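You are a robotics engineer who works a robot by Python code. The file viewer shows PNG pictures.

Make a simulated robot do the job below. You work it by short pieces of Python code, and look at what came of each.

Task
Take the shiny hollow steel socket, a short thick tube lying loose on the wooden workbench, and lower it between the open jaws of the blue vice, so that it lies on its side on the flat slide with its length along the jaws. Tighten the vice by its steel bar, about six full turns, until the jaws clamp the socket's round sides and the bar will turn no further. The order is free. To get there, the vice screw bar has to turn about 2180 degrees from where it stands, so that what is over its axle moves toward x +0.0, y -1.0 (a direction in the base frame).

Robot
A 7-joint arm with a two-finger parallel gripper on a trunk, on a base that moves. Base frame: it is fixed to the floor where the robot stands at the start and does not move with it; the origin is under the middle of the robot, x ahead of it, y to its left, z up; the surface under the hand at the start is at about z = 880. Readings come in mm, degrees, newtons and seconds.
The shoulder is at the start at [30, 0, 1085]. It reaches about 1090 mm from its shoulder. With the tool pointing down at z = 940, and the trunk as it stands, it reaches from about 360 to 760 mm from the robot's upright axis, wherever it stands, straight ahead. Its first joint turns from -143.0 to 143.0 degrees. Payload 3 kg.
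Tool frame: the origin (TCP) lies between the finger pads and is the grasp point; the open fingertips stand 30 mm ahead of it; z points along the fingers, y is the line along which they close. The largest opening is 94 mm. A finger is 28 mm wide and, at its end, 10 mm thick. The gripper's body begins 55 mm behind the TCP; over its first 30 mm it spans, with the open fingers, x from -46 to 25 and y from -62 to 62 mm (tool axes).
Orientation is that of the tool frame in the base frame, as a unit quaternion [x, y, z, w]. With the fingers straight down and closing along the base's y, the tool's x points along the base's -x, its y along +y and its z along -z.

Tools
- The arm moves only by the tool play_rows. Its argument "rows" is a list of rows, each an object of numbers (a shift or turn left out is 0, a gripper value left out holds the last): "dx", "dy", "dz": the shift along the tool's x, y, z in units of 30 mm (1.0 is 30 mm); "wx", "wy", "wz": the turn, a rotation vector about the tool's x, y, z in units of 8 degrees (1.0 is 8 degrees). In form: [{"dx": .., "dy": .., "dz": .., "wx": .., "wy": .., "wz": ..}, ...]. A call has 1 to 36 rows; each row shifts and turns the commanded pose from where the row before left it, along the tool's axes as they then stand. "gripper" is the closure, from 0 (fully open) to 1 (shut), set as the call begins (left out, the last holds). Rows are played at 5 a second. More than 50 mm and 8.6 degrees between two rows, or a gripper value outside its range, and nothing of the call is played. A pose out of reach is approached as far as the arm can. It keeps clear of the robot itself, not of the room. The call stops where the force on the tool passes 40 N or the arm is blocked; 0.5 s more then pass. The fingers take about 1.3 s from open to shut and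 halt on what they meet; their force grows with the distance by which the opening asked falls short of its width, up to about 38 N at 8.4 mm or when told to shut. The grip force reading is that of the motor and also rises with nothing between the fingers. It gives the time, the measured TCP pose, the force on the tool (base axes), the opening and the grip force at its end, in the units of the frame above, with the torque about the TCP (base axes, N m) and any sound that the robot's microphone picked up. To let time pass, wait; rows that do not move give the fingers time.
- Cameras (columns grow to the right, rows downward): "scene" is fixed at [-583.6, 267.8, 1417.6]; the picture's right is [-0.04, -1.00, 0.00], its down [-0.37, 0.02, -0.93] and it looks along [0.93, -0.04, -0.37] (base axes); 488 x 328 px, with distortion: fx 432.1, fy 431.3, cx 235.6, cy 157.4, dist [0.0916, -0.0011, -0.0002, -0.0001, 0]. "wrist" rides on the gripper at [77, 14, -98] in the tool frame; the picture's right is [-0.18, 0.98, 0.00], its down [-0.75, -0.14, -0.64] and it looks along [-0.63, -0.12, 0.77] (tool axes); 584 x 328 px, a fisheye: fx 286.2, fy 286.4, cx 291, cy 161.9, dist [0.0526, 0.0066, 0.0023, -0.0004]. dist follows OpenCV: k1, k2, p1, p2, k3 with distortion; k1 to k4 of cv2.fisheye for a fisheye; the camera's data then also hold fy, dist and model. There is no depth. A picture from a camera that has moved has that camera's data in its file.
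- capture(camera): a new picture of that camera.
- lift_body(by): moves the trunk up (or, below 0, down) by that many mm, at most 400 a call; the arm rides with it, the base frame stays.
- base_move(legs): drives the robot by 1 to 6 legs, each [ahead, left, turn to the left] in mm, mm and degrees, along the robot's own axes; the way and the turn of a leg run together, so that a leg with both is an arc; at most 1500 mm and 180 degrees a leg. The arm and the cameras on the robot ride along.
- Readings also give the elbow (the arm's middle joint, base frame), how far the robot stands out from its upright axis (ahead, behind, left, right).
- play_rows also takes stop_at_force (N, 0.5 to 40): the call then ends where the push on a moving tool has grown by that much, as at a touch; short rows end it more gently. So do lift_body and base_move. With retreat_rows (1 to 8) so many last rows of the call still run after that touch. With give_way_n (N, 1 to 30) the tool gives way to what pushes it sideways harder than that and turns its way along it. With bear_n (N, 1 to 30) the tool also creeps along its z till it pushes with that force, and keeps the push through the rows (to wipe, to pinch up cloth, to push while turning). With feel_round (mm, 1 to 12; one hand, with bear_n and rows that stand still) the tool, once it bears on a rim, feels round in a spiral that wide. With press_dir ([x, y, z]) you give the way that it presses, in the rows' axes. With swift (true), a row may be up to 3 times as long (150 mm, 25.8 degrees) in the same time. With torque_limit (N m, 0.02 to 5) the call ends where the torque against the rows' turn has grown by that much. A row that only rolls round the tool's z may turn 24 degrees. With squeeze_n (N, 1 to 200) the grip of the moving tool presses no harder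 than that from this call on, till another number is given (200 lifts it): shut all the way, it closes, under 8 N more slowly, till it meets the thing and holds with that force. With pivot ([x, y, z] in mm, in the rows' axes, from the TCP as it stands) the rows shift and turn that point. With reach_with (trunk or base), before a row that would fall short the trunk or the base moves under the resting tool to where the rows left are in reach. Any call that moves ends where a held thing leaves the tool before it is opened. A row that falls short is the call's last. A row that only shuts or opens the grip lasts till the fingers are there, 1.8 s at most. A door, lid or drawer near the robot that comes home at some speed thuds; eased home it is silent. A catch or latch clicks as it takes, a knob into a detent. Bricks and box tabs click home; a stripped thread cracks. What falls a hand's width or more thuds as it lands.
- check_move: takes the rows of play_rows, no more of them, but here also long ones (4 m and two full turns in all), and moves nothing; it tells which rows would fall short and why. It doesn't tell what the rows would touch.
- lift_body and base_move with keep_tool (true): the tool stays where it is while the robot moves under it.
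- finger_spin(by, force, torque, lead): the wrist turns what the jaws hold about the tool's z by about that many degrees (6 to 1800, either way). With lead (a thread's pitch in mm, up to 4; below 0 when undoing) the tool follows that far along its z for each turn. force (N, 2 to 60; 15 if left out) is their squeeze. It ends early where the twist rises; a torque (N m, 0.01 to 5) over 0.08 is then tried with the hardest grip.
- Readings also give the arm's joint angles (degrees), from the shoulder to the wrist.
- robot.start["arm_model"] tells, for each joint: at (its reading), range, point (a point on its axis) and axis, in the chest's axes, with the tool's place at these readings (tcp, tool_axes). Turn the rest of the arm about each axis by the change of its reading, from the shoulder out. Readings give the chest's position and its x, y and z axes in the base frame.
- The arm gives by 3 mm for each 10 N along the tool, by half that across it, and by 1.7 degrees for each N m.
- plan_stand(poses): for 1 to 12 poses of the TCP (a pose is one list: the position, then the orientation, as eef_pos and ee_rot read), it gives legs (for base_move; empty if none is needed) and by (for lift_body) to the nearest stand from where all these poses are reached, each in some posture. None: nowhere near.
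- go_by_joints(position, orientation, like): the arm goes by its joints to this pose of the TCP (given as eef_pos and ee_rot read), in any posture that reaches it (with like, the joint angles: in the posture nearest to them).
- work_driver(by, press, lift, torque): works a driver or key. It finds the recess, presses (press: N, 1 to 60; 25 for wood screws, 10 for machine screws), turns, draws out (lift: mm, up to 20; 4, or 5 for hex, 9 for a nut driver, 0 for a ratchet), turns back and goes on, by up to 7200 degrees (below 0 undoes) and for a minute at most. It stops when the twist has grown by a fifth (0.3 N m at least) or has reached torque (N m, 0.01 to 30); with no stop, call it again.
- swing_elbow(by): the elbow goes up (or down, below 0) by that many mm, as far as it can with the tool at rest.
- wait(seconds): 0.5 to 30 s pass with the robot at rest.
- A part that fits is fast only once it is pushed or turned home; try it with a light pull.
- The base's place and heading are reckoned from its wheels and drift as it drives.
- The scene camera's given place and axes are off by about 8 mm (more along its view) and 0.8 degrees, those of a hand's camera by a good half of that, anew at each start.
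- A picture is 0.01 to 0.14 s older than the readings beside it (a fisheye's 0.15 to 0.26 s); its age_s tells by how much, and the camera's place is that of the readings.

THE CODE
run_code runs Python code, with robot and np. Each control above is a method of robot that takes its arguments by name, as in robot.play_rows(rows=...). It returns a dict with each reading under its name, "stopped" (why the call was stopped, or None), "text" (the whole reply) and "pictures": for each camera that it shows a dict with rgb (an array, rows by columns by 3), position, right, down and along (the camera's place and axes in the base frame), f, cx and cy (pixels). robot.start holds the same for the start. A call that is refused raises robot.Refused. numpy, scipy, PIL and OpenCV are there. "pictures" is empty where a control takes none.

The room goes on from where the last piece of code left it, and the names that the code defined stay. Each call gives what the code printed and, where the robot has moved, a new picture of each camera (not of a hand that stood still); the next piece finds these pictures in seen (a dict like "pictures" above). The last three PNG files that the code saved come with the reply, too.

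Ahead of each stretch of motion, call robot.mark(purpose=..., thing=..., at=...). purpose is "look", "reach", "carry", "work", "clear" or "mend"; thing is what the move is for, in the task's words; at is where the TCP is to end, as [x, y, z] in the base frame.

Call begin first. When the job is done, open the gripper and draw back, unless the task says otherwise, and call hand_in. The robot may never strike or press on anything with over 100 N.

Request:
begin()

```text
The code runs in /workdir/runs/start0.
clock: 0.0
eef_pos: [533.2, 198.6, 1322.5]
ee_rot: [-0.001, 1.0, -0.001, -0.001]
force: [-1.0, 0.6, 1.5]
moment: [0.04, 0.02, 0.01]
opening: 94.0
grasp_force: 0.1
joint angles: [-21.5, 10.4, 0.1, 12.6, -0.2, 32.7, 21.3]
elbow: [318.6, 111.5, 1586.3]
trunk travel left (down, up): [-177.0, 213.0]
robot x, y, heading: [-2.6, -0.4, -0.2]
stands out: [600.0, 265.0, 259.0, 235.0]
chest position: [1.9, 2.6, 1169.7]
chest axes: [[1.0, 0.0, -0.0022], [0.0, 1.0, -0.0017], [0.0022, 0.0017, 1.0]]
at 0 s; pictures: scene, wrist
```

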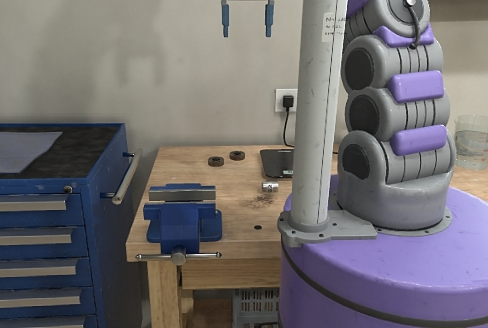

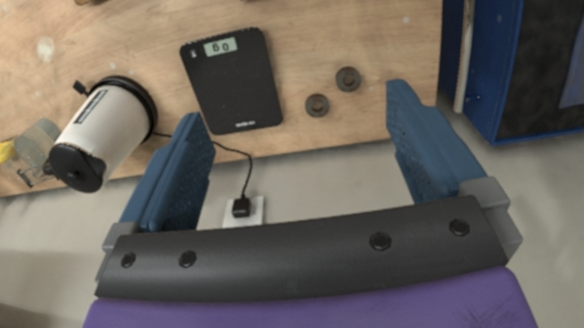

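```python
import cv2, json
from PIL import Image
s=robot.start
print({k:(v if k not in('pictures','text') else None) for k,v in s.items()})
for k,p in s['pictures'].items():
    print(k,{a:b for a,b in p.items() if a!='rgb'})
def zoom(rgb,box,name,sc=6):
    x0,y0,x1,y1=box
    im=Image.fromarray(rgb[y0:y1,x0:x1]).resize(((x1-x0)*sc,(y1-y0)*sc),Image.BICUBIC); im.save(name)
sc=s['pictures']['scene']['rgb']
zoom(sc,(0,0,488,328),'a.png',3)
zoom(sc,(120,140,300,280),'b.png',7)
zoom(s['pictures']['wrist']['rgb'],(0,0,584,328),'c.png',2)
```

```text
{'stopped': None, 'text': None, 'clock': 0.0, 'eef_pos': [533.2, 198.6, 1322.5], 'ee_rot': [-0.001, 1.0, -0.001, -0.001], 'force': [-1.0, 0.6, 1.5], 'moment': [0.04, 0.02, 0.01], 'opening': 94.0, 'grasp_force': 0.1, 'joint angles': [-21.5, 10.4, 0.1, 12.6, -0.2, 32.7, 21.3], 'elbow': [318.6, 111.5, 1586.3], 'trunk travel left (down, up)': [-177.0, 213.0], 'robot x, y, heading': [-2.6, -0.4, -0.2], 'stands out': [600.0, 265.0, 259.0, 235.0], 'chest position': [1.9, 2.6, 1169.7], 'chest axes': [[1.0, 0.0, -0.0022], [0.0, 1.0, -0.0017], [0.0022, 0.0017, 1.0]], 'pictures': None, 'arm_model': {'at': [-21.48, 10.41, 0.12, 12.63, -0.2, 32.72, 21.31], 'range': [[-141.0, 141.0], [-24.0, 37.0], [-36.0, 36.0], [-17.0, 37.0], [-164.0, 164.0], [-39.0, 39.0], [-172.0, 172.0]], 'point': [[27.6, -1.9, -84.1], [61.1, 11.1, 131.8], [126.7, 36.7, 248.6], [315.8, 109.8, 418.5], [378.6, 134.3, 428.5], [527.2, 192.3, 352.1], [527.4, 192.5, 292.1]], 'axis': [[0.0022, 0.0017, -1.0], [-1.0985, 2.7916, 0.0024], [1.5937, 0.628, -1.0324], [-1.4563, 3.7254, 0.0181], [0.9216, 0.3596, 0.1462], [-1.0908, 2.7947, 0.0031], [0.0034, 0.0025, -1.0]], 'slides': [False, False, False, False, False, False, False], 'tcp': [527.8, 192.8, 157.1], 'tool_axes': [[-1.0, -0.0002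, -0.0034], [-0.0002, 1.0, 0.0024], [0.0034, 0.0025, -1.0]]}}
scene {'position': array([-583.6,  267.8, 1417.6]), 'right': array([-0.0426, -0.9991,  0.    ]), 'down': array([-0.3727,  0.0159, -0.9278]), 'along': array([ 0.927 , -0.0395, -0.373 ]), 'f': 432.1, 'cx': 235.6, 'cy': 157.4, 'fy': 431.3, 'dist': array([ 0.0916, -0.0011, -0.0002, -0.0001,  0.    ]), 'model': 'radial', 'age_s': 0.05}
wrist {'position': array([ 456.4,  211.5, 1419.8]), 'right': array([ 0.1827,  0.9831, -0.0018]), 'down': array([ 0.7545, -0.139 ,  0.6415]), 'along': array([ 0.6304, -0.1184, -0.7672]), 'f': 286.2, 'cx': 291.0, 'cy': 161.9, 'fy': 286.4, 'dist': array([ 0.0526,  0.0066,  0.0023, -0.0004]), 'model': 'fisheye', 'age_s': 0.172}
at 0 s; pictures: a.png, b.png, c.png
```

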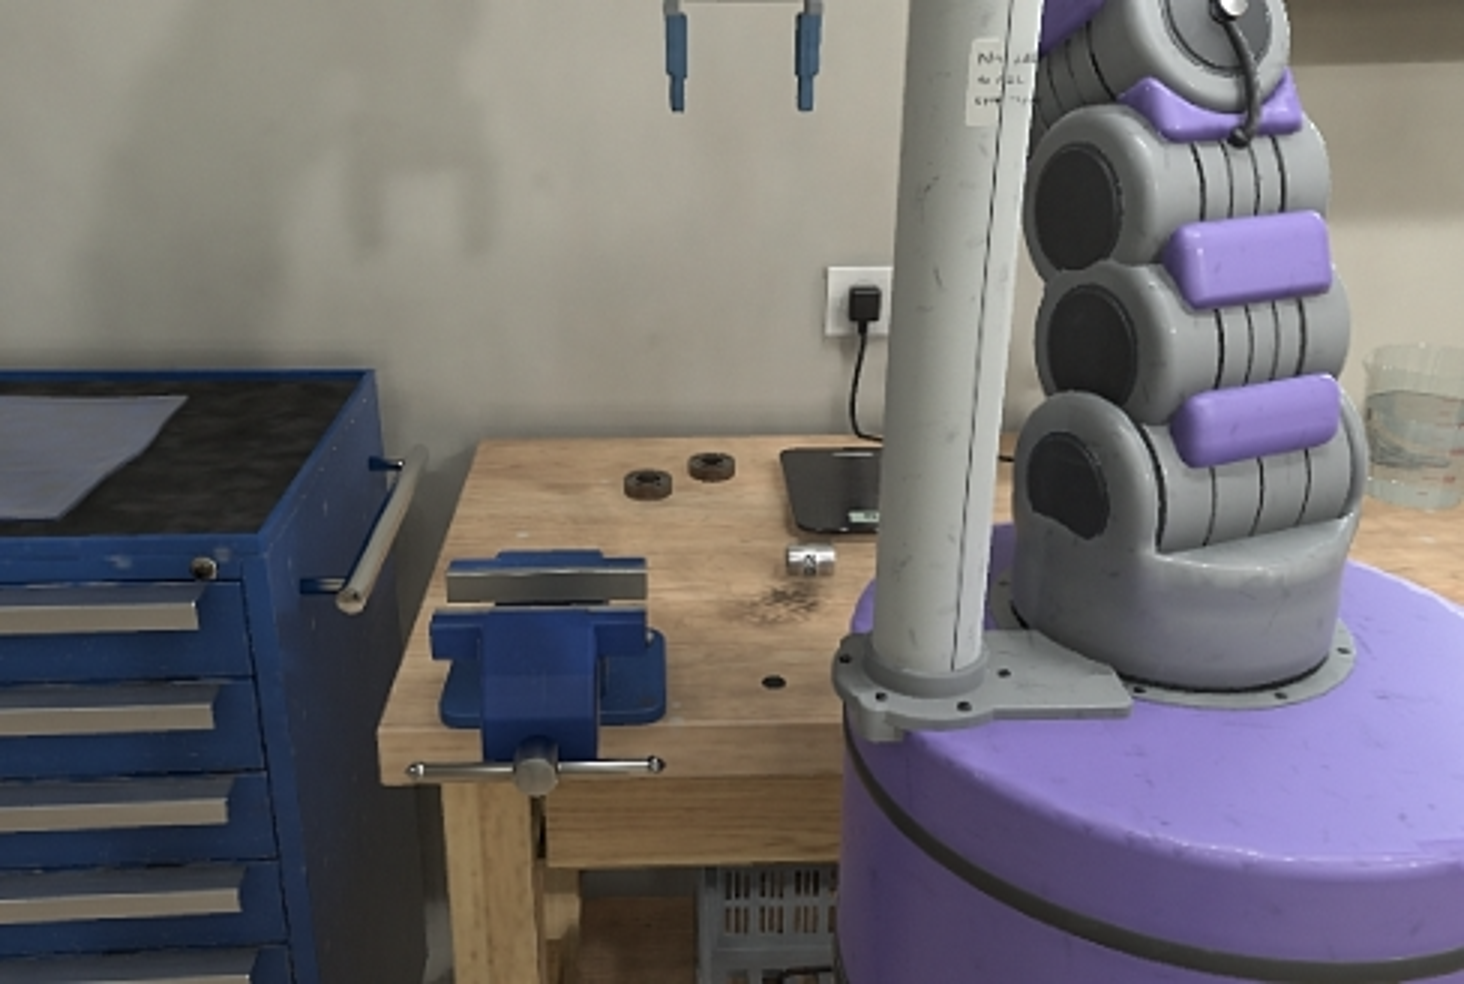

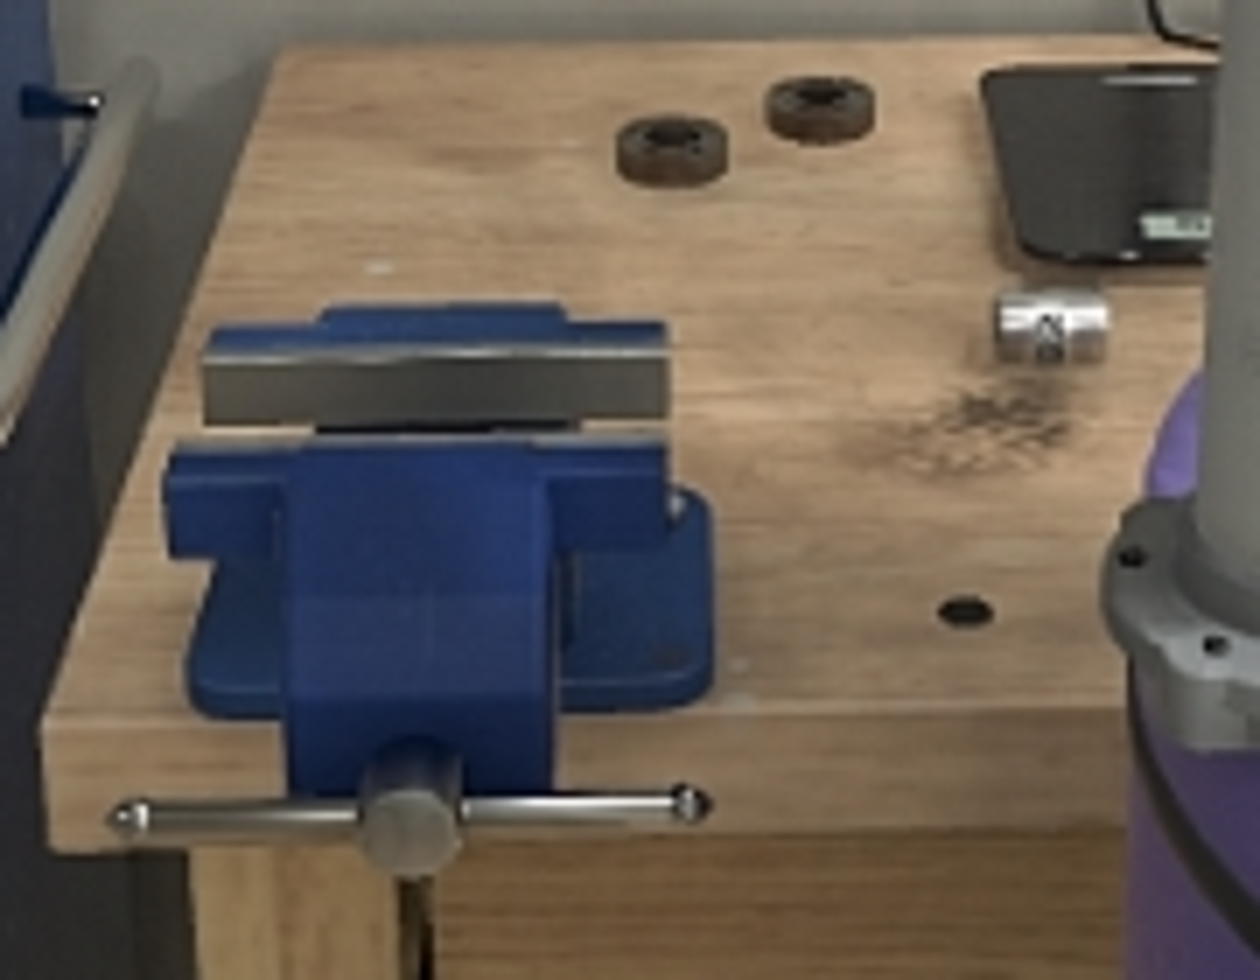

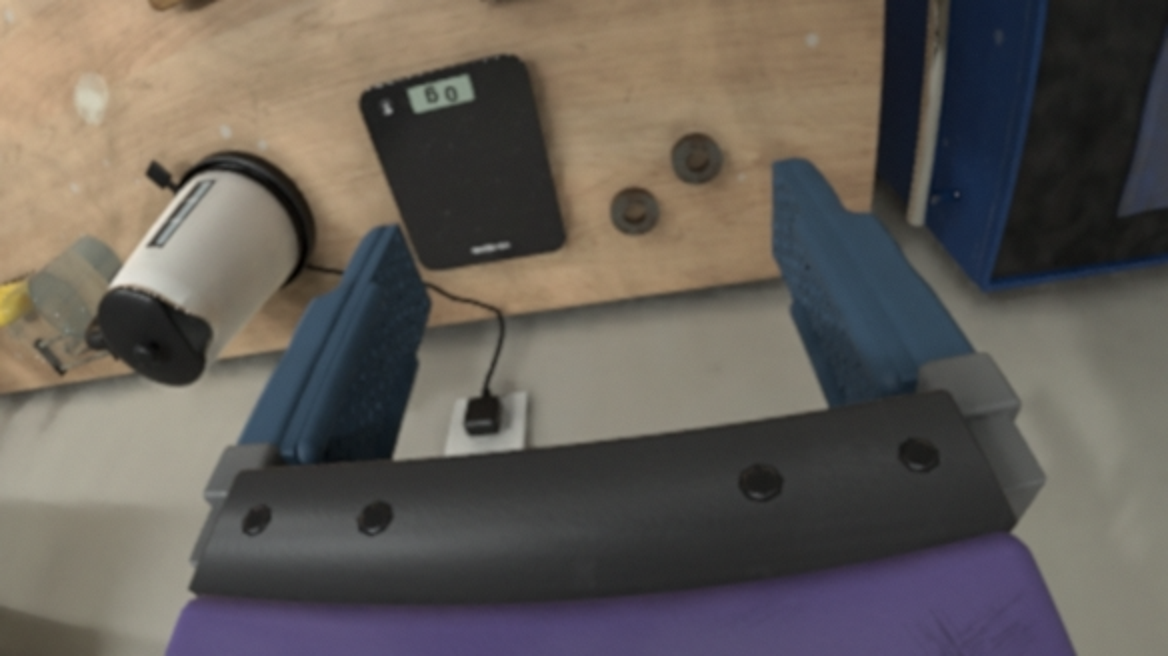

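```python
from scipy.spatial.transform import Rotation as Rot
np.set_printoptions(precision=1,suppress=True,linewidth=150)
def KK(p): return np.array([[p['f'],0,p['cx']],[0,p.get('fy',p['f']),p['cy']],[0,0,1.]])
def ray(p,u,v):
    pt=np.array([[[u,v]]],float)
    if p['model']=='fisheye': n=cv2.fisheye.undistortPoints(pt,KK(p),np.array(p['dist'],float))[0,0]
    else: n=cv2.undistortPoints(pt,KK(p),np.array(p['dist'],float))[0,0]
    d=n[0]*np.array(p['right'])+n[1]*np.array(p['down'])+np.array(p['along'])
    return np.array(p['position'],float),d/np.linalg.norm(d)
def onplane(p,u,v,val,ax=2):
    o,d=ray(p,u,v); return o+d*(val-o[ax])/d[ax]
def proj(p,X):
    X=np.atleast_2d(np.array(X,float))-p['position']
    c=np.stack([X@p['right'],X@p['down'],X@p['along']],1)
    if p['model']=='fisheye':
        r=np.hypot(c[:,0],c[:,1]); th=np.arctan2(r,c[:,2]); k=p['dist']
        td=th*(1+k[0]*th**2+k[1]*th**4+k[2]*th**6+k[3]*th**8)
        return np.stack([p['cx']+p['f']*td*c[:,0]/r,p['cy']+p['fy']*td*c[:,1]/r],1)
    return cv2.projectPoints(c,np.zeros(3),np.zeros(3),KK(p),np.array(p['dist'],float))[0][:,0]
def tri(obs):
    A=np.zeros((3,3));b=np.zeros(3);rs=[ray(*o) for o in obs]
    for o,d in rs:
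        M=np.eye(3)-np.outer(d,d);A+=M;b+=M@o
    X=np.linalg.solve(A,b)
    return X,np.array([np.linalg.norm(np.cross(X-o,d)) for o,d in rs])
S0=s['pictures']['scene'];W0=s['pictures']['wrist']
def zb(x,y): return (120+(x+.5)/7-.5,140+(y+.5)/7-.5)
print('ring1',tri([(S0,*zb(672,135)),(W0,348,79)]))
print('ring2',tri([(S0,*zb(820,95)),(W0,317,105)]))
print('spot',tri([(S0,*zb(379,267)),(W0,405.7,20)]))
for z in (880,870,860):
  print(z)
  for n,(x,y),dz in [('sockL',(997,327),14),('sockR',(1110,327),14),('corner',(43,716),0),('edge',(1100,705),0),('backcorner',(283,45),0),('hole',(965,611),0),('baseR',(712,700),0),('baseL',(190,712),0)]:
    print(n,onplane(S0,*zb(x,y),z+dz))
for x0 in (300,330,360,400,450,500):
    print(x0,[onplane(S0,*zb(x,y),x0,0) for x,y in [(108,818),(410,830),(712,803),(170,445),(667,440),(203,355),(668,350)]])
```

```text
ring1 (array([695.9, 278.6, 899.1]), array([1.3, 1.3]))
ring2 (array([744.2, 209.6, 898.6]), array([2., 2.]))
spot (array([595.1, 403. , 881.8]), array([1.4, 1.4]))
880
sockL [498.8 148.1 894. ]
sockR [497.  103.3 894. ]
corner [257.7 477.1 880. ]
edge [247.9 139.8 880. ]
backcorner [872.8 475.1 880. ]
hole [307.2 177.9 880. ]
baseR [255.9 264.4 880. ]
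baseL [257.3 431.  880. ]
870
sockL [519.5 145.9 884. ]
sockR [517.6 100.2 884. ]
corner [273.3 481.  870. ]
edge [263.4 137.4 870. ]
backcorner [899.9 478.9 870. ]
hole [323.7 176.2 870. ]
baseR [271.6 264.3 870. ]
baseL [273. 434. 870.]
860
sockL [540.2 143.6 874. ]
sockR [538.3  97.  874. ]
corner [288.9 484.9 860. ]
edge [278.9 135.  860. ]
backcorner [927.  482.8 860. ]
hole [340.3 174.6 860. ]
baseR [287.2 264.2 860. ]
baseL [288.6 437.1 860. ]
300 [array([300. , 469.5, 811.9]), array([300. , 368.2, 803.2]), array([300. , 264.7, 810.7]), array([300. , 438.5, 953.6]), array([300. , 277.8, 951.3]), array([300. , 425.7, 985.7]), array([300. , 276.9, 984.1])]
330 [array([330. , 476.4, 791.4]), array([330. , 371.7, 782.3]), array([330. , 264.6, 790. ]), array([330. , 444.3, 937.8]), array([330. , 278.1, 935.5]), array([330., 431., 971.]), array([330. , 277.2, 969.4])]
360 [array([360. , 483.2, 770.8]), array([360. , 375.1, 761.5]), array([360. , 264.4, 769.4]), array([360. , 450.1, 922. ]), array([360. , 278.5, 919.7]), array([360. , 436.4, 956.4]), array([360. , 277.5, 954.7])]
400 [array([400. , 492.3, 743.4]), array([400. , 379.6, 733.7]), array([400. , 264.3, 742. ]), array([400. , 457.8, 901. ]), array([400. , 278.9, 898.5]), array([400. , 443.5, 936.8]), array([400. , 277.9, 935. ])]
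450 [array([450. , 503.8, 709.1]), array([450. , 385.3, 698.9]), array([450. , 264.1, 707.6]), array([450. , 467.5, 874.8]), array([450. , 279.5, 872.2]), array([450. , 452.5, 912.4]), array([450. , 278.4, 910.5])]
500 [array([500. , 515.2, 674.9]), array([500. , 391. , 664.1]), array([500. , 263.9, 673.3]), array([500. , 477.1, 848.5]), array([500. , 280. , 845.8]), array([500. , 461.4, 887.9]), array([500., 279., 886.])]
at 0 s; pictures: none, as the robot has not moved
```

```python
last=s
def pose(r=None):
    r=r or last
    return np.array(r['eef_pos'],float),Rot.from_quat(r['ee_rot'])
def rows_from(poses,start=None,grip=None):
    p,R=start or pose(); rows=[]
    for q,Q in poses:
        d=R.inv().apply(np.array(q,float)-p)/30; w=np.degrees((R.inv()*Q).as_rotvec())/8
        row=dict(dx=float(d[0]),dy=float(d[1]),dz=float(d[2]),wx=float(w[0]),wy=float(w[1]),wz=float(w[2]))
        if grip is not None: row['gripper']=grip
        rows.append(row); p,R=np.array(q,float),Q
    return rows
def line(p1,R1=None,start=None,step=40,astep=7,nmin=2):
    p0,R0=start or pose(); R1=R0 if R1 is None else R1; p1=np.array(p1,float)
    rv=(R0.inv()*R1).as_rotvec()
    n=max(nmin,int(np.ceil(1.5*max(np.linalg.norm(p1-p0)/step,np.degrees(np.linalg.norm(rv))/astep))))
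    out=[]
    for i in range(1,n+1):
        t=i/n; t=t*t*(3-2*t)
        out.append((p0+(p1-p0)*t,R0*Rot.from_rotvec(rv*t)))
    return out
def show(r):
    print({k:r.get(k) for k in ('stopped','clock','eef_pos','ee_rot','force','moment','opening','grasp_force','joint angles','robot x, y, heading','trunk travel left (down, up)')})
def play(poses,start=None,**kw):
    global last
    last=robot.play_rows(rows=rows_from(poses,start),**kw); print(last['text']); return last
DOWN=Rot.from_quat([0,1,0,0])
path=line([496,126,1000],DOWN)
print(robot.check_move(rows=rows_from(path+[([498,126,912],DOWN),([498,126,1030],DOWN),([280,350,1050],DOWN),([280,350,960],DOWN)]))['text'])
robot.mark(purpose='reach',thing='steel socket',at=[498,126,913])
r=play(path)
W1=r['pictures']['wrist'] if r['pictures'] else None
print(r['pictures'].keys())
```

```text
every row is in reach
clock: 3.6
eef_pos: [495.4, 123.9, 1001.2]
ee_rot: [-0.001, 1.0, -0.001, -0.001]
force: [-0.2, 0.1, -0.2]
moment: [0.02, 0.02, 0.02]
opening: 94.0
grasp_force: 0.1
joint angles: [-15.5, 13.6, 1.0, 26.6, -2.9, 10.9, 16.6]
elbow: [388.7, 91.9, 1439.5]
joints allow a turn about the tool's z of: [190.0, -210.0]
trunk travel left (down, up): [-177.0, 213.0]
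robot x, y, heading: [-2.6, -0.4, -0.2]
stands out: [555.0, 265.0, 235.0, 235.0]
chest position: [1.9, 2.2, 1169.7]
chest axes: [[1.0, 0.0, -0.0022], [0.0, 1.0, -0.0014], [0.0022, 0.0014, 1.0]]
dict_keys([])
at 4 s; pictures: scene, wrist
```

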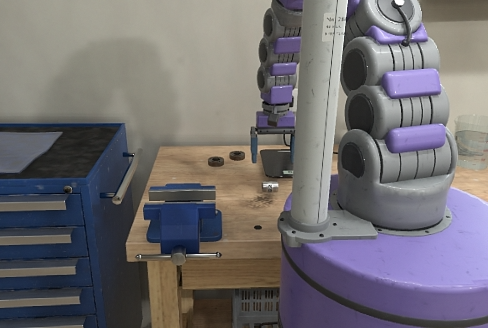

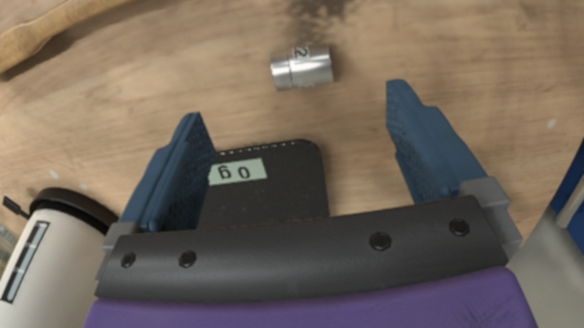

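```python
W1=seen['wrist'];S1=seen['scene']
zoom(W1['rgb'],(255,30,355,105),'a.png',12)
print({a:b for a,b in W1.items() if a!='rgb'})
print('spot',tri([(W1,551.5,123.5),(W0,405.7,20)]),tri([(W1,551.5,123.5),(W0,405.7,20),(S0,*zb(379,267))]))
print('sock',tri([(W1,302,68),(S0,*zb(1053,326))]))
```

```text
{'position': array([ 419.5,  138.4, 1099.5]), 'right': array([ 0.2,  1. , -0. ]), 'down': array([ 0.8, -0.1,  0.6]), 'along': array([ 0.6, -0.1, -0.8]), 'f': 286.2, 'cx': 291.0, 'cy': 161.9, 'fy': 286.4, 'dist': array([ 0.1,  0. ,  0. , -0. ]), 'model': 'fisheye', 'age_s': 0.177}
spot (array([595.3, 403.7, 883.4]), array([0.5, 0.5])) (array([595.2, 403.1, 882.6]), array([1.1, 1.1, 1.9]))
sock (array([499.3, 128.6, 894. ]), array([2.9, 2.9]))
at 4 s; pictures: a.png
```

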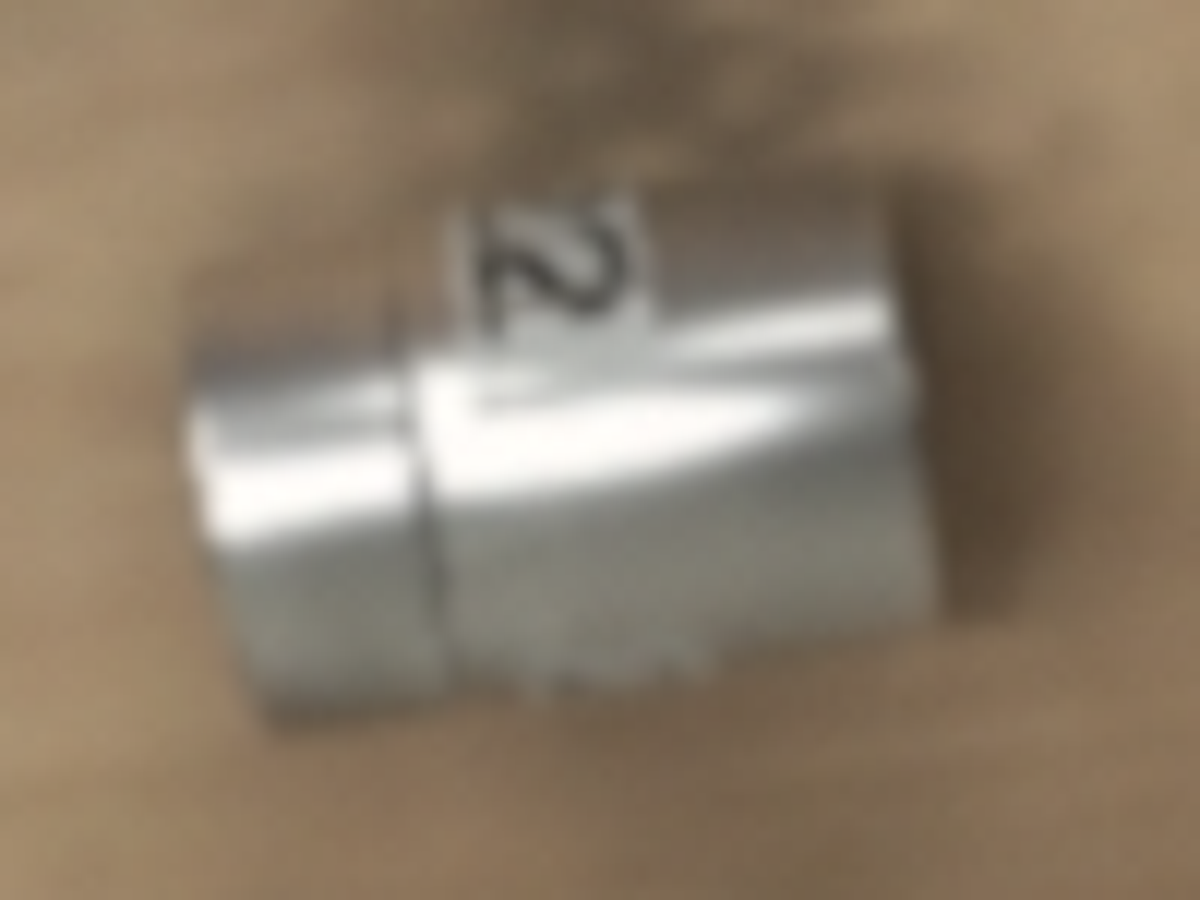

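```python
def zz(box,sc): return lambda x,y:(box[0]+(x+.5)/sc-.5,box[1]+(y+.5)/sc-.5)
f=zz((255,30),12)
for n,pt,z in [('nearR',(180,265),896),('farR',(265,725),896),('nearL',(880,165),896),('farL',(945,620),896),('topR',(200,490),911),('topL',(915,380),911)]:
    print(n,onplane(W1,*f(*pt),z))
p,R=pose()
print(proj(W1,[p+R.apply(v) for v in ([0,47,30],[0,-47,30],[7,47,30],[7,-47,30],[14,47,30],[14,-47,30])]))
zoom(W1['rgb'],(100,60,500,260),'a.png',3)
```

```text
nearR [481.8 110.5 896. ]
farR [513.4 109.1 896. ]
nearL [483. 153. 896.]
farL [513.7 153.5 896. ]
topR [490.8 110.7 911. ]
topL [491.4 152.3 911. ]
[[380.  103.9]
 [207.  131.8]
 [379.8  91.9]
 [202.6 121.3]
 [379.5  79.3]
 [198.  110.4]]
at 4 s; pictures: a.png
```

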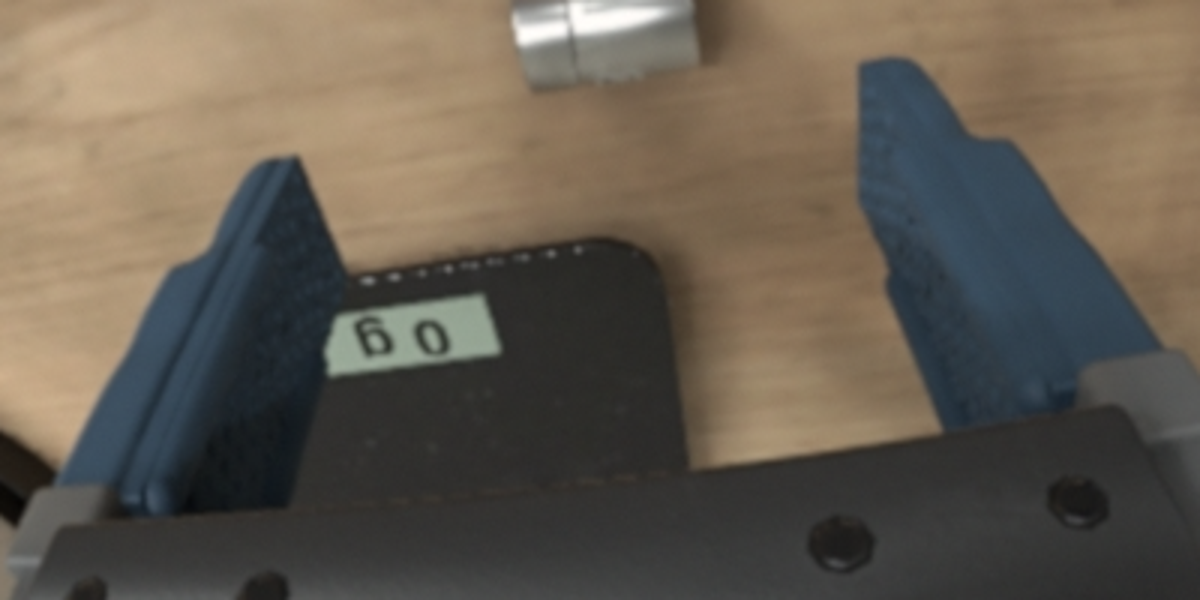

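```python
robot.mark(purpose='reach',thing='steel socket',at=[497,130,915])
r=play(line([497,130,915],DOWN,step=25),gripper=0.25)
if not r['stopped']:
    last=robot.play_rows(rows=[{}],gripper=1.0);print(last['text'])
```

```text
clock: 5.3
eef_pos: [496.7, 131.2, 915.2]
ee_rot: [-0.001, 1.0, 0.001, 0.001]
force: [-0.1, -0.3, -0.7]
moment: [0.0, -0.04, 0.0]
opening: 70.9
grasp_force: 0.0
joint angles: [-16.0, 17.5, 0.9, 26.3, -2.3, 7.3, 16.7]
elbow: [424.6, 105.9, 1363.5]
joints allow a turn about the tool's z of: [180.0, -210.0]
trunk travel left (down, up): [-177.0, 213.0]
robot x, y, heading: [-2.6, -0.4, -0.2]
stands out: [555.0, 265.0, 235.0, 235.0]
chest position: [2.4, 2.4, 1169.7]
chest axes: [[1.0, 0.0, -0.0027], [0.0, 1.0, -0.0015], [0.0027, 0.0015, 1.0]]
clock: 6.4
eef_pos: [496.9, 128.9, 916.9]
ee_rot: [0.0, 1.0, 0.0, 0.003]
force: [0.3, 0.3, 0.6]
mean force: [0.13, 0.26, 0.36]
moment: [-0.03, 0.01, 0.02]
opening: 41.1
grasp_force: 37.9
joint angles: [-15.9, 17.4, 0.6, 26.4, -2.3, 7.2, 17.0]
elbow: [420.9, 106.3, 1367.1]
joints allow a turn about the tool's z of: [180.0, -210.0]
trunk travel left (down, up): [-177.0, 213.0]
robot x, y, heading: [-2.6, -0.4, -0.2]
stands out: [554.0, 265.0, 235.0, 235.0]
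chest position: [2.3, 2.4, 1169.7]
chest axes: [[1.0, 0.0, -0.0026], [0.0, 1.0, -0.0016], [0.0026, 0.0016, 1.0]]
at 6 s; pictures: scene, wrist
```

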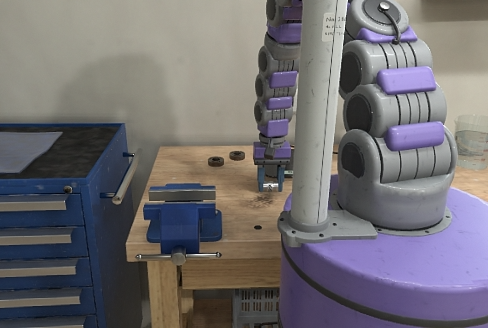

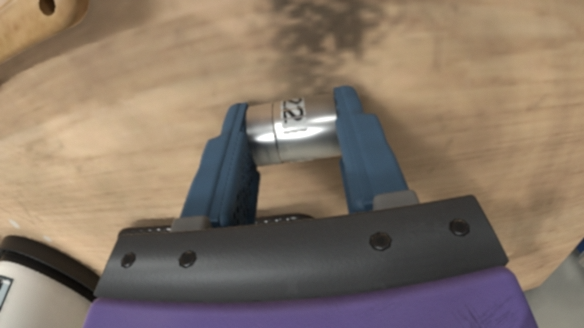

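```python
W2=seen['wrist'];S2=seen['scene'];G2=pose()
from math import comb
def bez(ctrl,R1=None,start=None,step=40,astep=7):
    p0,R0=start or pose(); R1=R0 if R1 is None else R1
    P=np.array([p0]+[np.array(c,float) for c in ctrl]); m=len(P)-1
    ts=np.linspace(0,1,400); C=sum(comb(m,i)*((1-ts)**(m-i)*ts**i)[:,None]*P[i] for i in range(m+1))
    L=np.r_[0,np.cumsum(np.linalg.norm(np.diff(C,axis=0),axis=1))]
    rv=(R0.inv()*R1).as_rotvec()
    n=max(2,int(np.ceil(1.5*max(L[-1]/step,np.degrees(np.linalg.norm(rv))/astep))))
    out=[]
    for i in range(1,n+1):
        t=i/n;t=t*t*(3-2*t)
        out.append((np.array([np.interp(t*L[-1],L,C[:,k]) for k in range(3)]),R0*Rot.from_rotvec(rv*t)))
    return out
path=bez([[497,130,1060],[400,250,1090],[272,352,1070]],DOWN)
print(np.array([p for p,_ in path]))
c=robot.check_move(rows=rows_from(path));print(c['text'])
robot.mark(purpose='carry',thing='steel socket',at=[275,352,985])
r=play(path)
```

```text
[[ 496.9  129.   921.4]
 [ 496.4  129.6  934.2]
 [ 494.5  132.2  953.8]
 [ 489.5  138.4  978.3]
 [ 479.5  150.2 1004.5]
 [ 463.9  168.2 1028.6]
 [ 443.2  191.1 1047.8]
 [ 419.1  216.7 1061.2]
 [ 393.5  242.8 1069.6]
 [ 367.6  268.1 1074. ]
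 [ 342.8  291.3 1075.5]
 [ 320.1  311.7 1075.1]
 [ 300.6  328.5 1073.7]
 [ 285.4  341.2 1071.9]
 [ 275.5  349.2 1070.5]
 [ 272.   352.  1070. ]]
every row is in reach
clock: 9.9
eef_pos: [275.4, 353.8, 1070.4]
ee_rot: [0.004, 1.0, 0.002, -0.002]
force: [-0.4, 0.7, -0.5]
moment: [0.01, 0.02, -0.01]
opening: 41.1
grasp_force: 38.4
joint angles: [-51.9, 8.7, -6.5, 29.4, 20.0, 12.4, 42.0]
elbow: [183.0, 267.9, 1500.1]
joints allow a turn about the tool's z of: [70.0, -260.0]
trunk travel left (down, up): [-177.0, 213.0]
robot x, y, heading: [-2.6, -0.4, -0.2]
stands out: [341.0, 265.0, 419.0, 235.0]
chest position: [0.9, 3.1, 1169.5]
chest axes: [[1.0, 0.0, -0.0013], [0.0, 1.0, -0.0031], [0.0013, 0.0031, 1.0]]
at 10 s; pictures: scene, wrist
```

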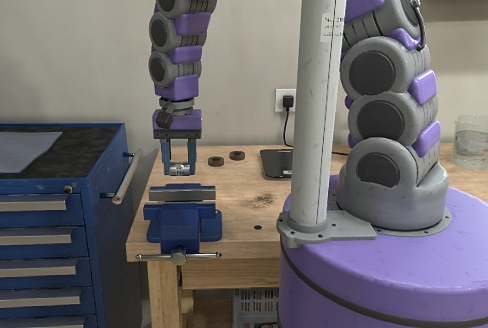

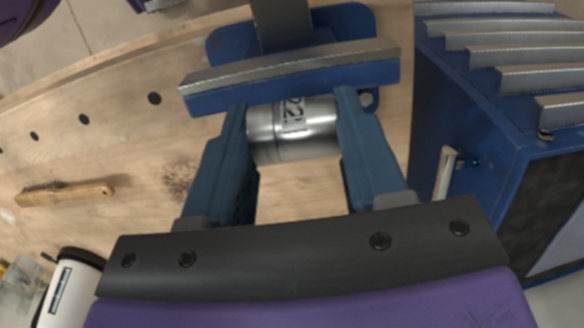

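```python
W3=seen['wrist'];S3=seen['scene']
c=robot.capture(camera='wrist');print(c['text']);print(c.keys())
print({a:b for a,b in W3.items() if a!='rgb'})
zoom(W3['rgb'],(120,0,280,130),'a.png',8)
zoom(W3['rgb'],(270,0,430,130),'b.png',8)
zoom(S3['rgb'],(125,130,245,275),'c.png',8)
```

```text
taken
dict_keys(['stopped', 'text', 'taken', 'pictures'])
{'position': array([ 198.2,  367.2, 1168.2]), 'right': array([0.2, 1. , 0. ]), 'down': array([ 0.8, -0.2,  0.6]), 'along': array([ 0.6, -0.1, -0.8]), 'f': 286.2, 'cx': 291.0, 'cy': 161.9, 'fy': 286.4, 'dist': array([ 0.1,  0. ,  0. , -0. ]), 'model': 'fisheye', 'age_s': 0.167}
at 10 s; pictures: a.png, b.png, c.png
```

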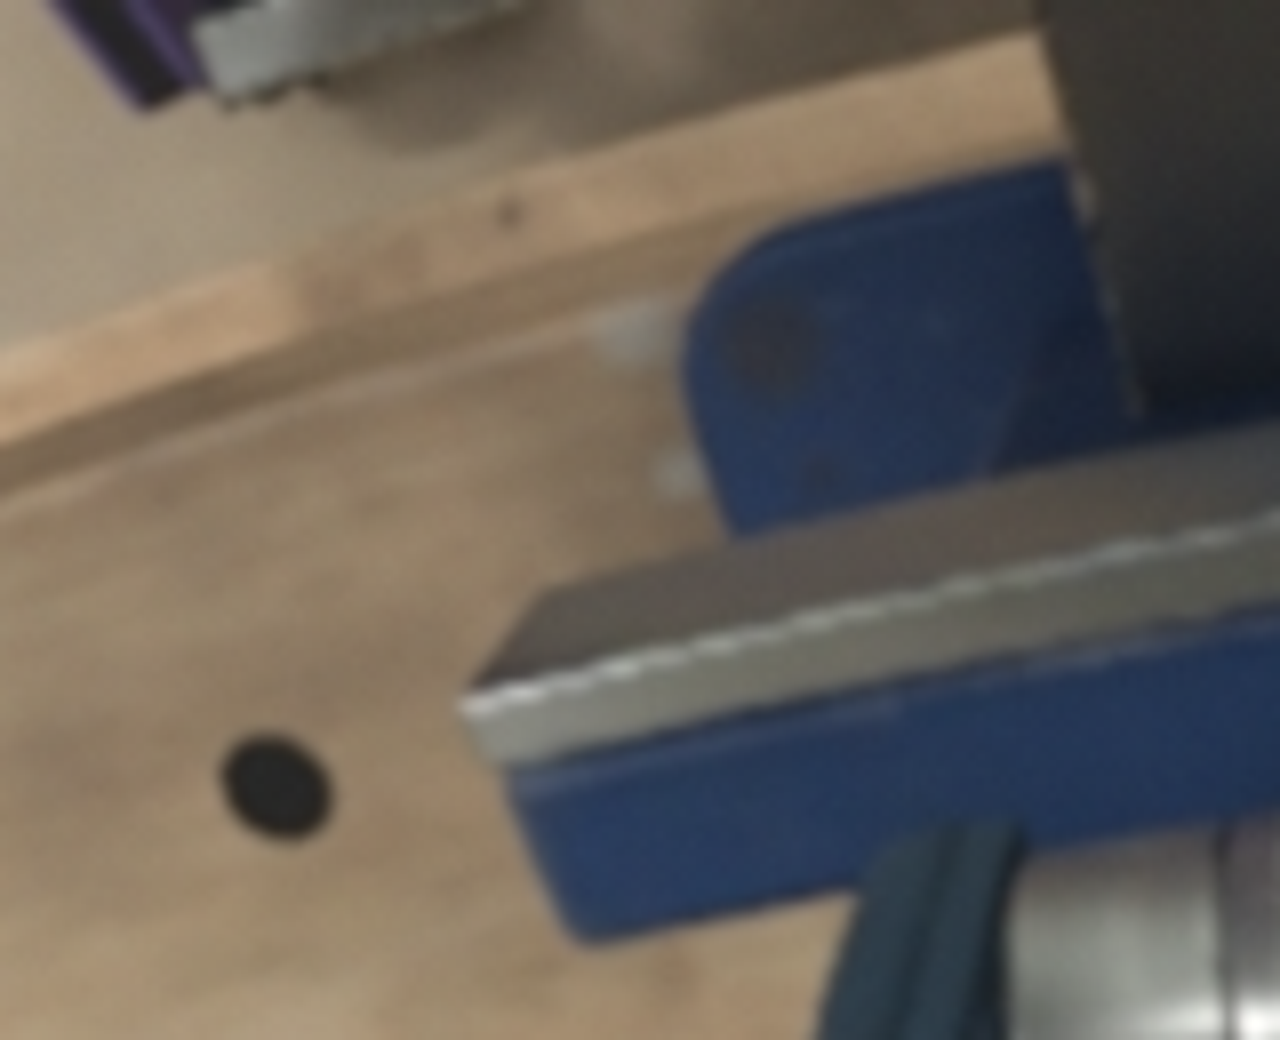

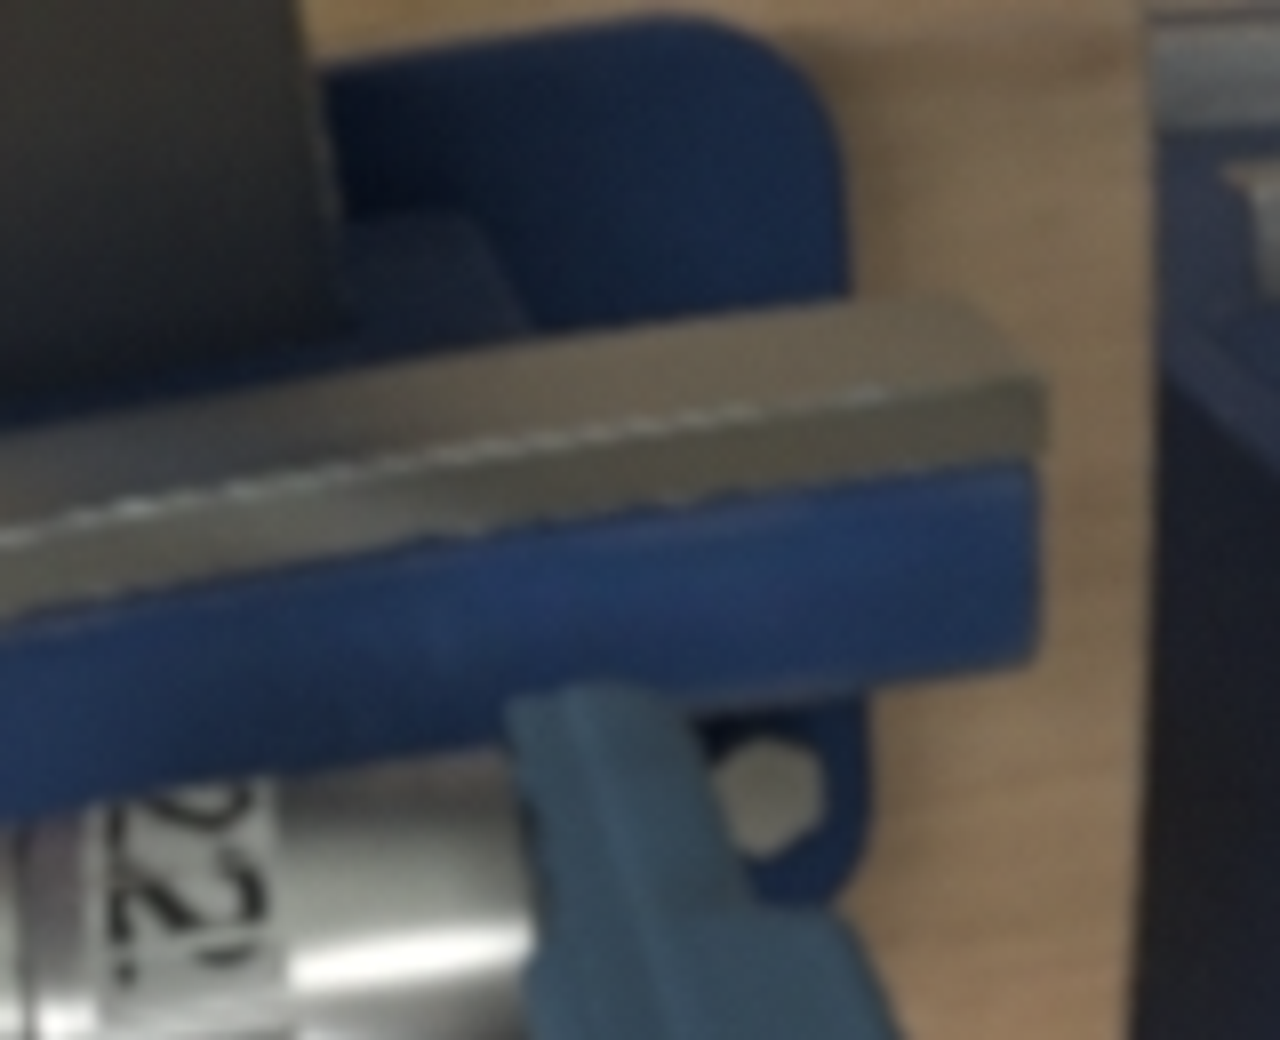

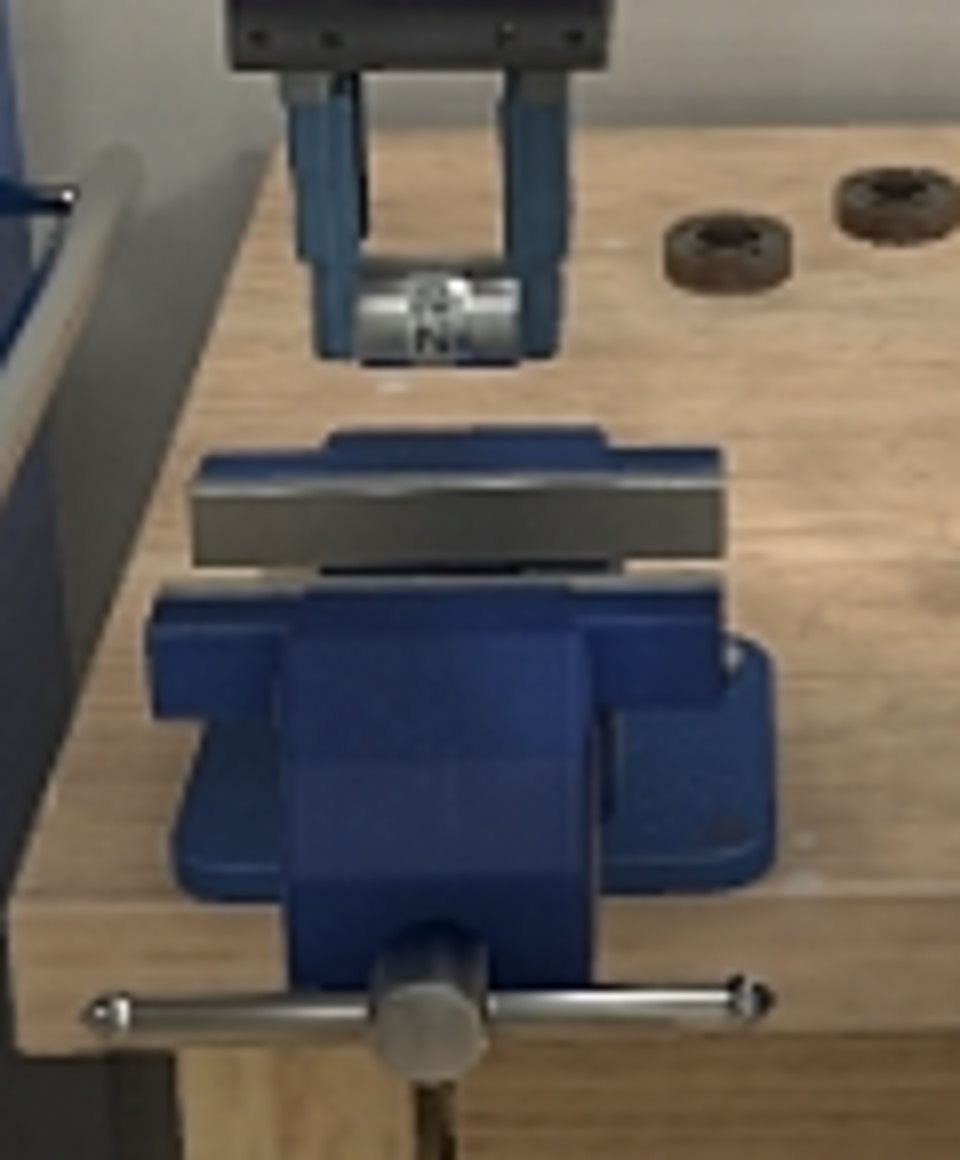

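```python
fa=zz((120,0),8);fb=zz((270,0),8);fc=zz((125,130),8)
print('fixed top R',tri([(W3,*fa(460,708)),(S3,*fc(724,484))]))
print('fixed top L',tri([(W3,*fb(1046,378)),(S3,*fc(191,492))]))
print('fixed bot R',tri([(W3,*fa(548,592)),(S3,*fc(724,557))]))
print('fixed bot L',tri([(W3,*fb(950,290)),(S3,*fc(195,566))]))
print('hole',tri([(W3,*fa(277,787)),(S0,*zb(965,611))]))
print('spot',tri([(W3,*fa(680,474)),(S3,*fc(806,840))]))
print('rust',tri([(W3,*fa(772,348)),(S3,*fc(727,828))]))
p,R=pose()
print('tips pred',[( (u-125+.5)*8,(v-130+.5)*8) for u,v in proj(S3,[p+R.apply(v) for v in ([14,21,30],[14,-21,30],[14,31,30],[14,-31,30],[0,0,21])])])
print('sock',tri([(W3,293,128),(S3,*fc(440,311))]),p)
for z in (980,984,988):
    print(z,'fix',onplane(S3,*fc(724,484),z),onplane(S3,*fc(191,492),z),'mov',onplane(S3,*fc(722,574),z),onplane(S3,*fc(158,582),z))
for z in (945,950,955,960):
    print(z,'slide',onplane(W3,*fa(1040,20),z),onplane(W3,*fa(1135,410),z),onplane(W3,*fb(300,5),z),onplane(W3,*fb(352,320),z))
```

```text
fixed top R (array([ 258.4,  277.9, 1002.1]), array([1.9, 1.9]))
fixed top L (array([ 256.5,  420.2, 1005.7]), array([2., 2.]))
fixed bot R (array([257.7, 278.7, 980.2]), array([2.4, 2.4]))
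fixed bot L (array([255.9, 420.1, 983.6]), array([1.4, 1.4]))
hole (array([307. , 179.3, 878.6]), array([1.9, 1.9]))
spot (array([277.9, 256.7, 878. ]), array([2., 2.]))
rust (array([260.9, 279.2, 893.3]), array([2., 2.]))
tips pred [(np.float64(349.56557281055393), np.float64(360.77559667873675)), (np.float64(508.7110113601407), np.float64(358.9671419459323)), (np.float64(311.5163647916611), np.float64(361.2149281421455)), (np.float64(546.4590781557386), np.float64(358.5451318418757)), (np.float64(432.4208403564935), np.float64(308.15094944604516))]
sock (array([ 275.2,  352.6, 1048.2]), array([0.9, 0.9])) [ 275.4  353.8 1070.4]
980 fix [305.8 276.8 980. ] [307.7 427.5 980. ] mov [250.8 277.3 980. ] [253.4 428.4 980. ]
984 fix [297.7 276.8 984. ] [299.5 426.  984. ] mov [243.2 277.2 984. ] [245.8 426.9 984. ]
988 fix [289.5 276.7 988. ] [291.4 424.6 988. ] mov [235.5 277.1 988. ] [238.1 425.5 988. ]
945 slide [223.7 331.7 945. ] [263.5 331.2 945. ] [231.2 373.5 945. ] [262.5 373.2 945. ]
950 slide [223.2 332.5 950. ] [262. 332. 950.] [230.4 373.4 950. ] [261.  373.1 950. ]
955 slide [222.6 333.3 955. ] [260.6 332.8 955. ] [229.7 373.2 955. ] [259.6 372.9 955. ]
960 slide [222.  334.1 960. ] [259.1 333.6 960. ] [229.  373.1 960. ] [258.2 372.8 960. ]
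at 10 s; pictures: none, as the robot has not moved
```

```python
for z in (1002,1004,1006):
    print(z,'fix',onplane(S3,*fc(724,484),z),onplane(S3,*fc(191,492),z),'mov',onplane(S3,*fc(722,574),z),onplane(S3,*fc(158,582),z))
for z in (965,970,975,980):
    print(z,'slide',onplane(W3,*fa(1040,20),z),onplane(W3,*fa(1135,410),z),onplane(W3,*fb(300,5),z),onplane(W3,*fb(352,320),z))
print('edge',[onplane(W3,*q,1004) for q in (fa(460,708),fa(800,625),fa(1200,535),fb(400,465),fb(850,398),fb(1046,378))])
print('bench edge',[onplane(W3,*q,880) for q in (fa(0,510),fa(300,400),fa(580,325),(0,112),(40,92))])
for x0 in (90,100,110,120,130):
    print(x0,[onplane(S3,*fc(x,y),x0,0) for x,y in [(82,1015),(430,1007),(777,998),(430,1030)]])
ims=[robot.capture(camera='scene')['pictures']['scene']['rgb'].astype(float) for i in range(4)]
av=np.mean(ims,0); g=(255*(av/255)**0.7).astype(np.uint8)
zoom(g,(135,175,230,270),'a.png',12)
print(av[196:208,150].round(),av[196:208,180].round(),av[196:208,210].round())
```

```text
1002 fix [ 261.1  276.4 1002. ] [ 262.9  419.4 1002. ] mov [ 208.9  276.8 1002. ] [ 211.3  420.3 1002. ]
1004 fix [ 257.   276.3 1004. ] [ 258.8  418.7 1004. ] mov [ 205.   276.8 1004. ] [ 207.5  419.6 1004. ]
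1006 fix [ 253.   276.3 1006. ] [ 254.7  418.  1006. ] mov [ 201.2  276.7 1006. ] [ 203.7  418.8 1006. ]
965 slide [221.5 334.9 965. ] [257.6 334.4 965. ] [228.2 373.  965. ] [256.7 372.7 965. ]
970 slide [220.9 335.7 970. ] [256.2 335.2 970. ] [227.5 372.8 970. ] [255.3 372.5 970. ]
975 slide [220.3 336.5 975. ] [254.7 336.  975. ] [226.7 372.7 975. ] [253.8 372.4 975. ]
980 slide [219.7 337.3 980. ] [253.2 336.8 980. ] [226.  372.5 980. ] [252.4 372.3 980. ]
edge [array([ 256.9,  281. , 1004. ]), array([ 257.1,  311. , 1004. ]), array([ 256.9,  343.1, 1004. ]), array([ 257.1,  373.4, 1004. ]), array([ 257.1,  407.5, 1004. ]), array([ 257.4,  422.8, 1004. ])]
bench edge [array([252.7, 159.1, 880. ]), array([252. , 211.4, 880. ]), array([253.6, 253.3, 880. ]), array([247. , -99.4, 880. ]), array([247.1,  14. , 880. ])]
90 [array([ 90. , 421.9, 955.9]), array([ 90. , 343.8, 955. ]), array([ 90. , 264.7, 954.8]), array([ 90. , 344.1, 948.8])]
100 [array([100. , 424.2, 949. ]), array([100. , 344.9, 948.2]), array([100. , 264.6, 948. ]), array([100. , 345.2, 941.9])]
110 [array([110. , 426.5, 942.2]), array([110. , 346.1, 941.3]), array([110. , 264.6, 941.1]), array([110. , 346.3, 934.9])]
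120 [array([120. , 428.8, 935.3]), array([120. , 347.2, 934.4]), array([120. , 264.5, 934.2]), array([120. , 347.5, 928. ])]
130 [array([130. , 431.1, 928.5]), array([130. , 348.3, 927.6]), array([130. , 264.5, 927.3]), array([130. , 348.6, 921. ])]
[[ 82.  76.  66.]
 [ 80.  75.  64.]
 [ 78.  73.  63.]
 [ 77.  71.  59.]
 [ 71.  61.  45.]
 [183. 169. 149.]
 [136. 124. 107.]
 [114. 110. 104.]
 [ 72.  76.  85.]
 [ 22.  31.  50.]
 [ 25.  35.  59.]
 [ 27.  40.  64.]] [[ 56.  56.  54.]
 [ 56.  56.  54.]
 [ 55.  55.  53.]
 [ 58.  58.  58.]
 [ 30.  32.  35.]
 [ 13.  14.  20.]
 [ 91.  94. 101.]
 [ 55.  61.  77.]
 [ 27.  38.  64.]
 [ 28.  41.  72.]
 [ 27.  40.  73.]
 [ 27.  40.  72.]] [[ 76.  74.  66.]
 [ 76.  74.  67.]
 [ 76.  72.  63.]
 [ 69.  60.  46.]
 [190. 176. 158.]
 [127. 115.  98.]
 [116. 112. 109.]
 [ 81.  86.  98.]
 [ 22.  32.  55.]
 [ 26.  38.  66.]
 [ 26.  40.  71.]
 [ 38.  52.  87.]]
at 10 s; pictures: a.png
```

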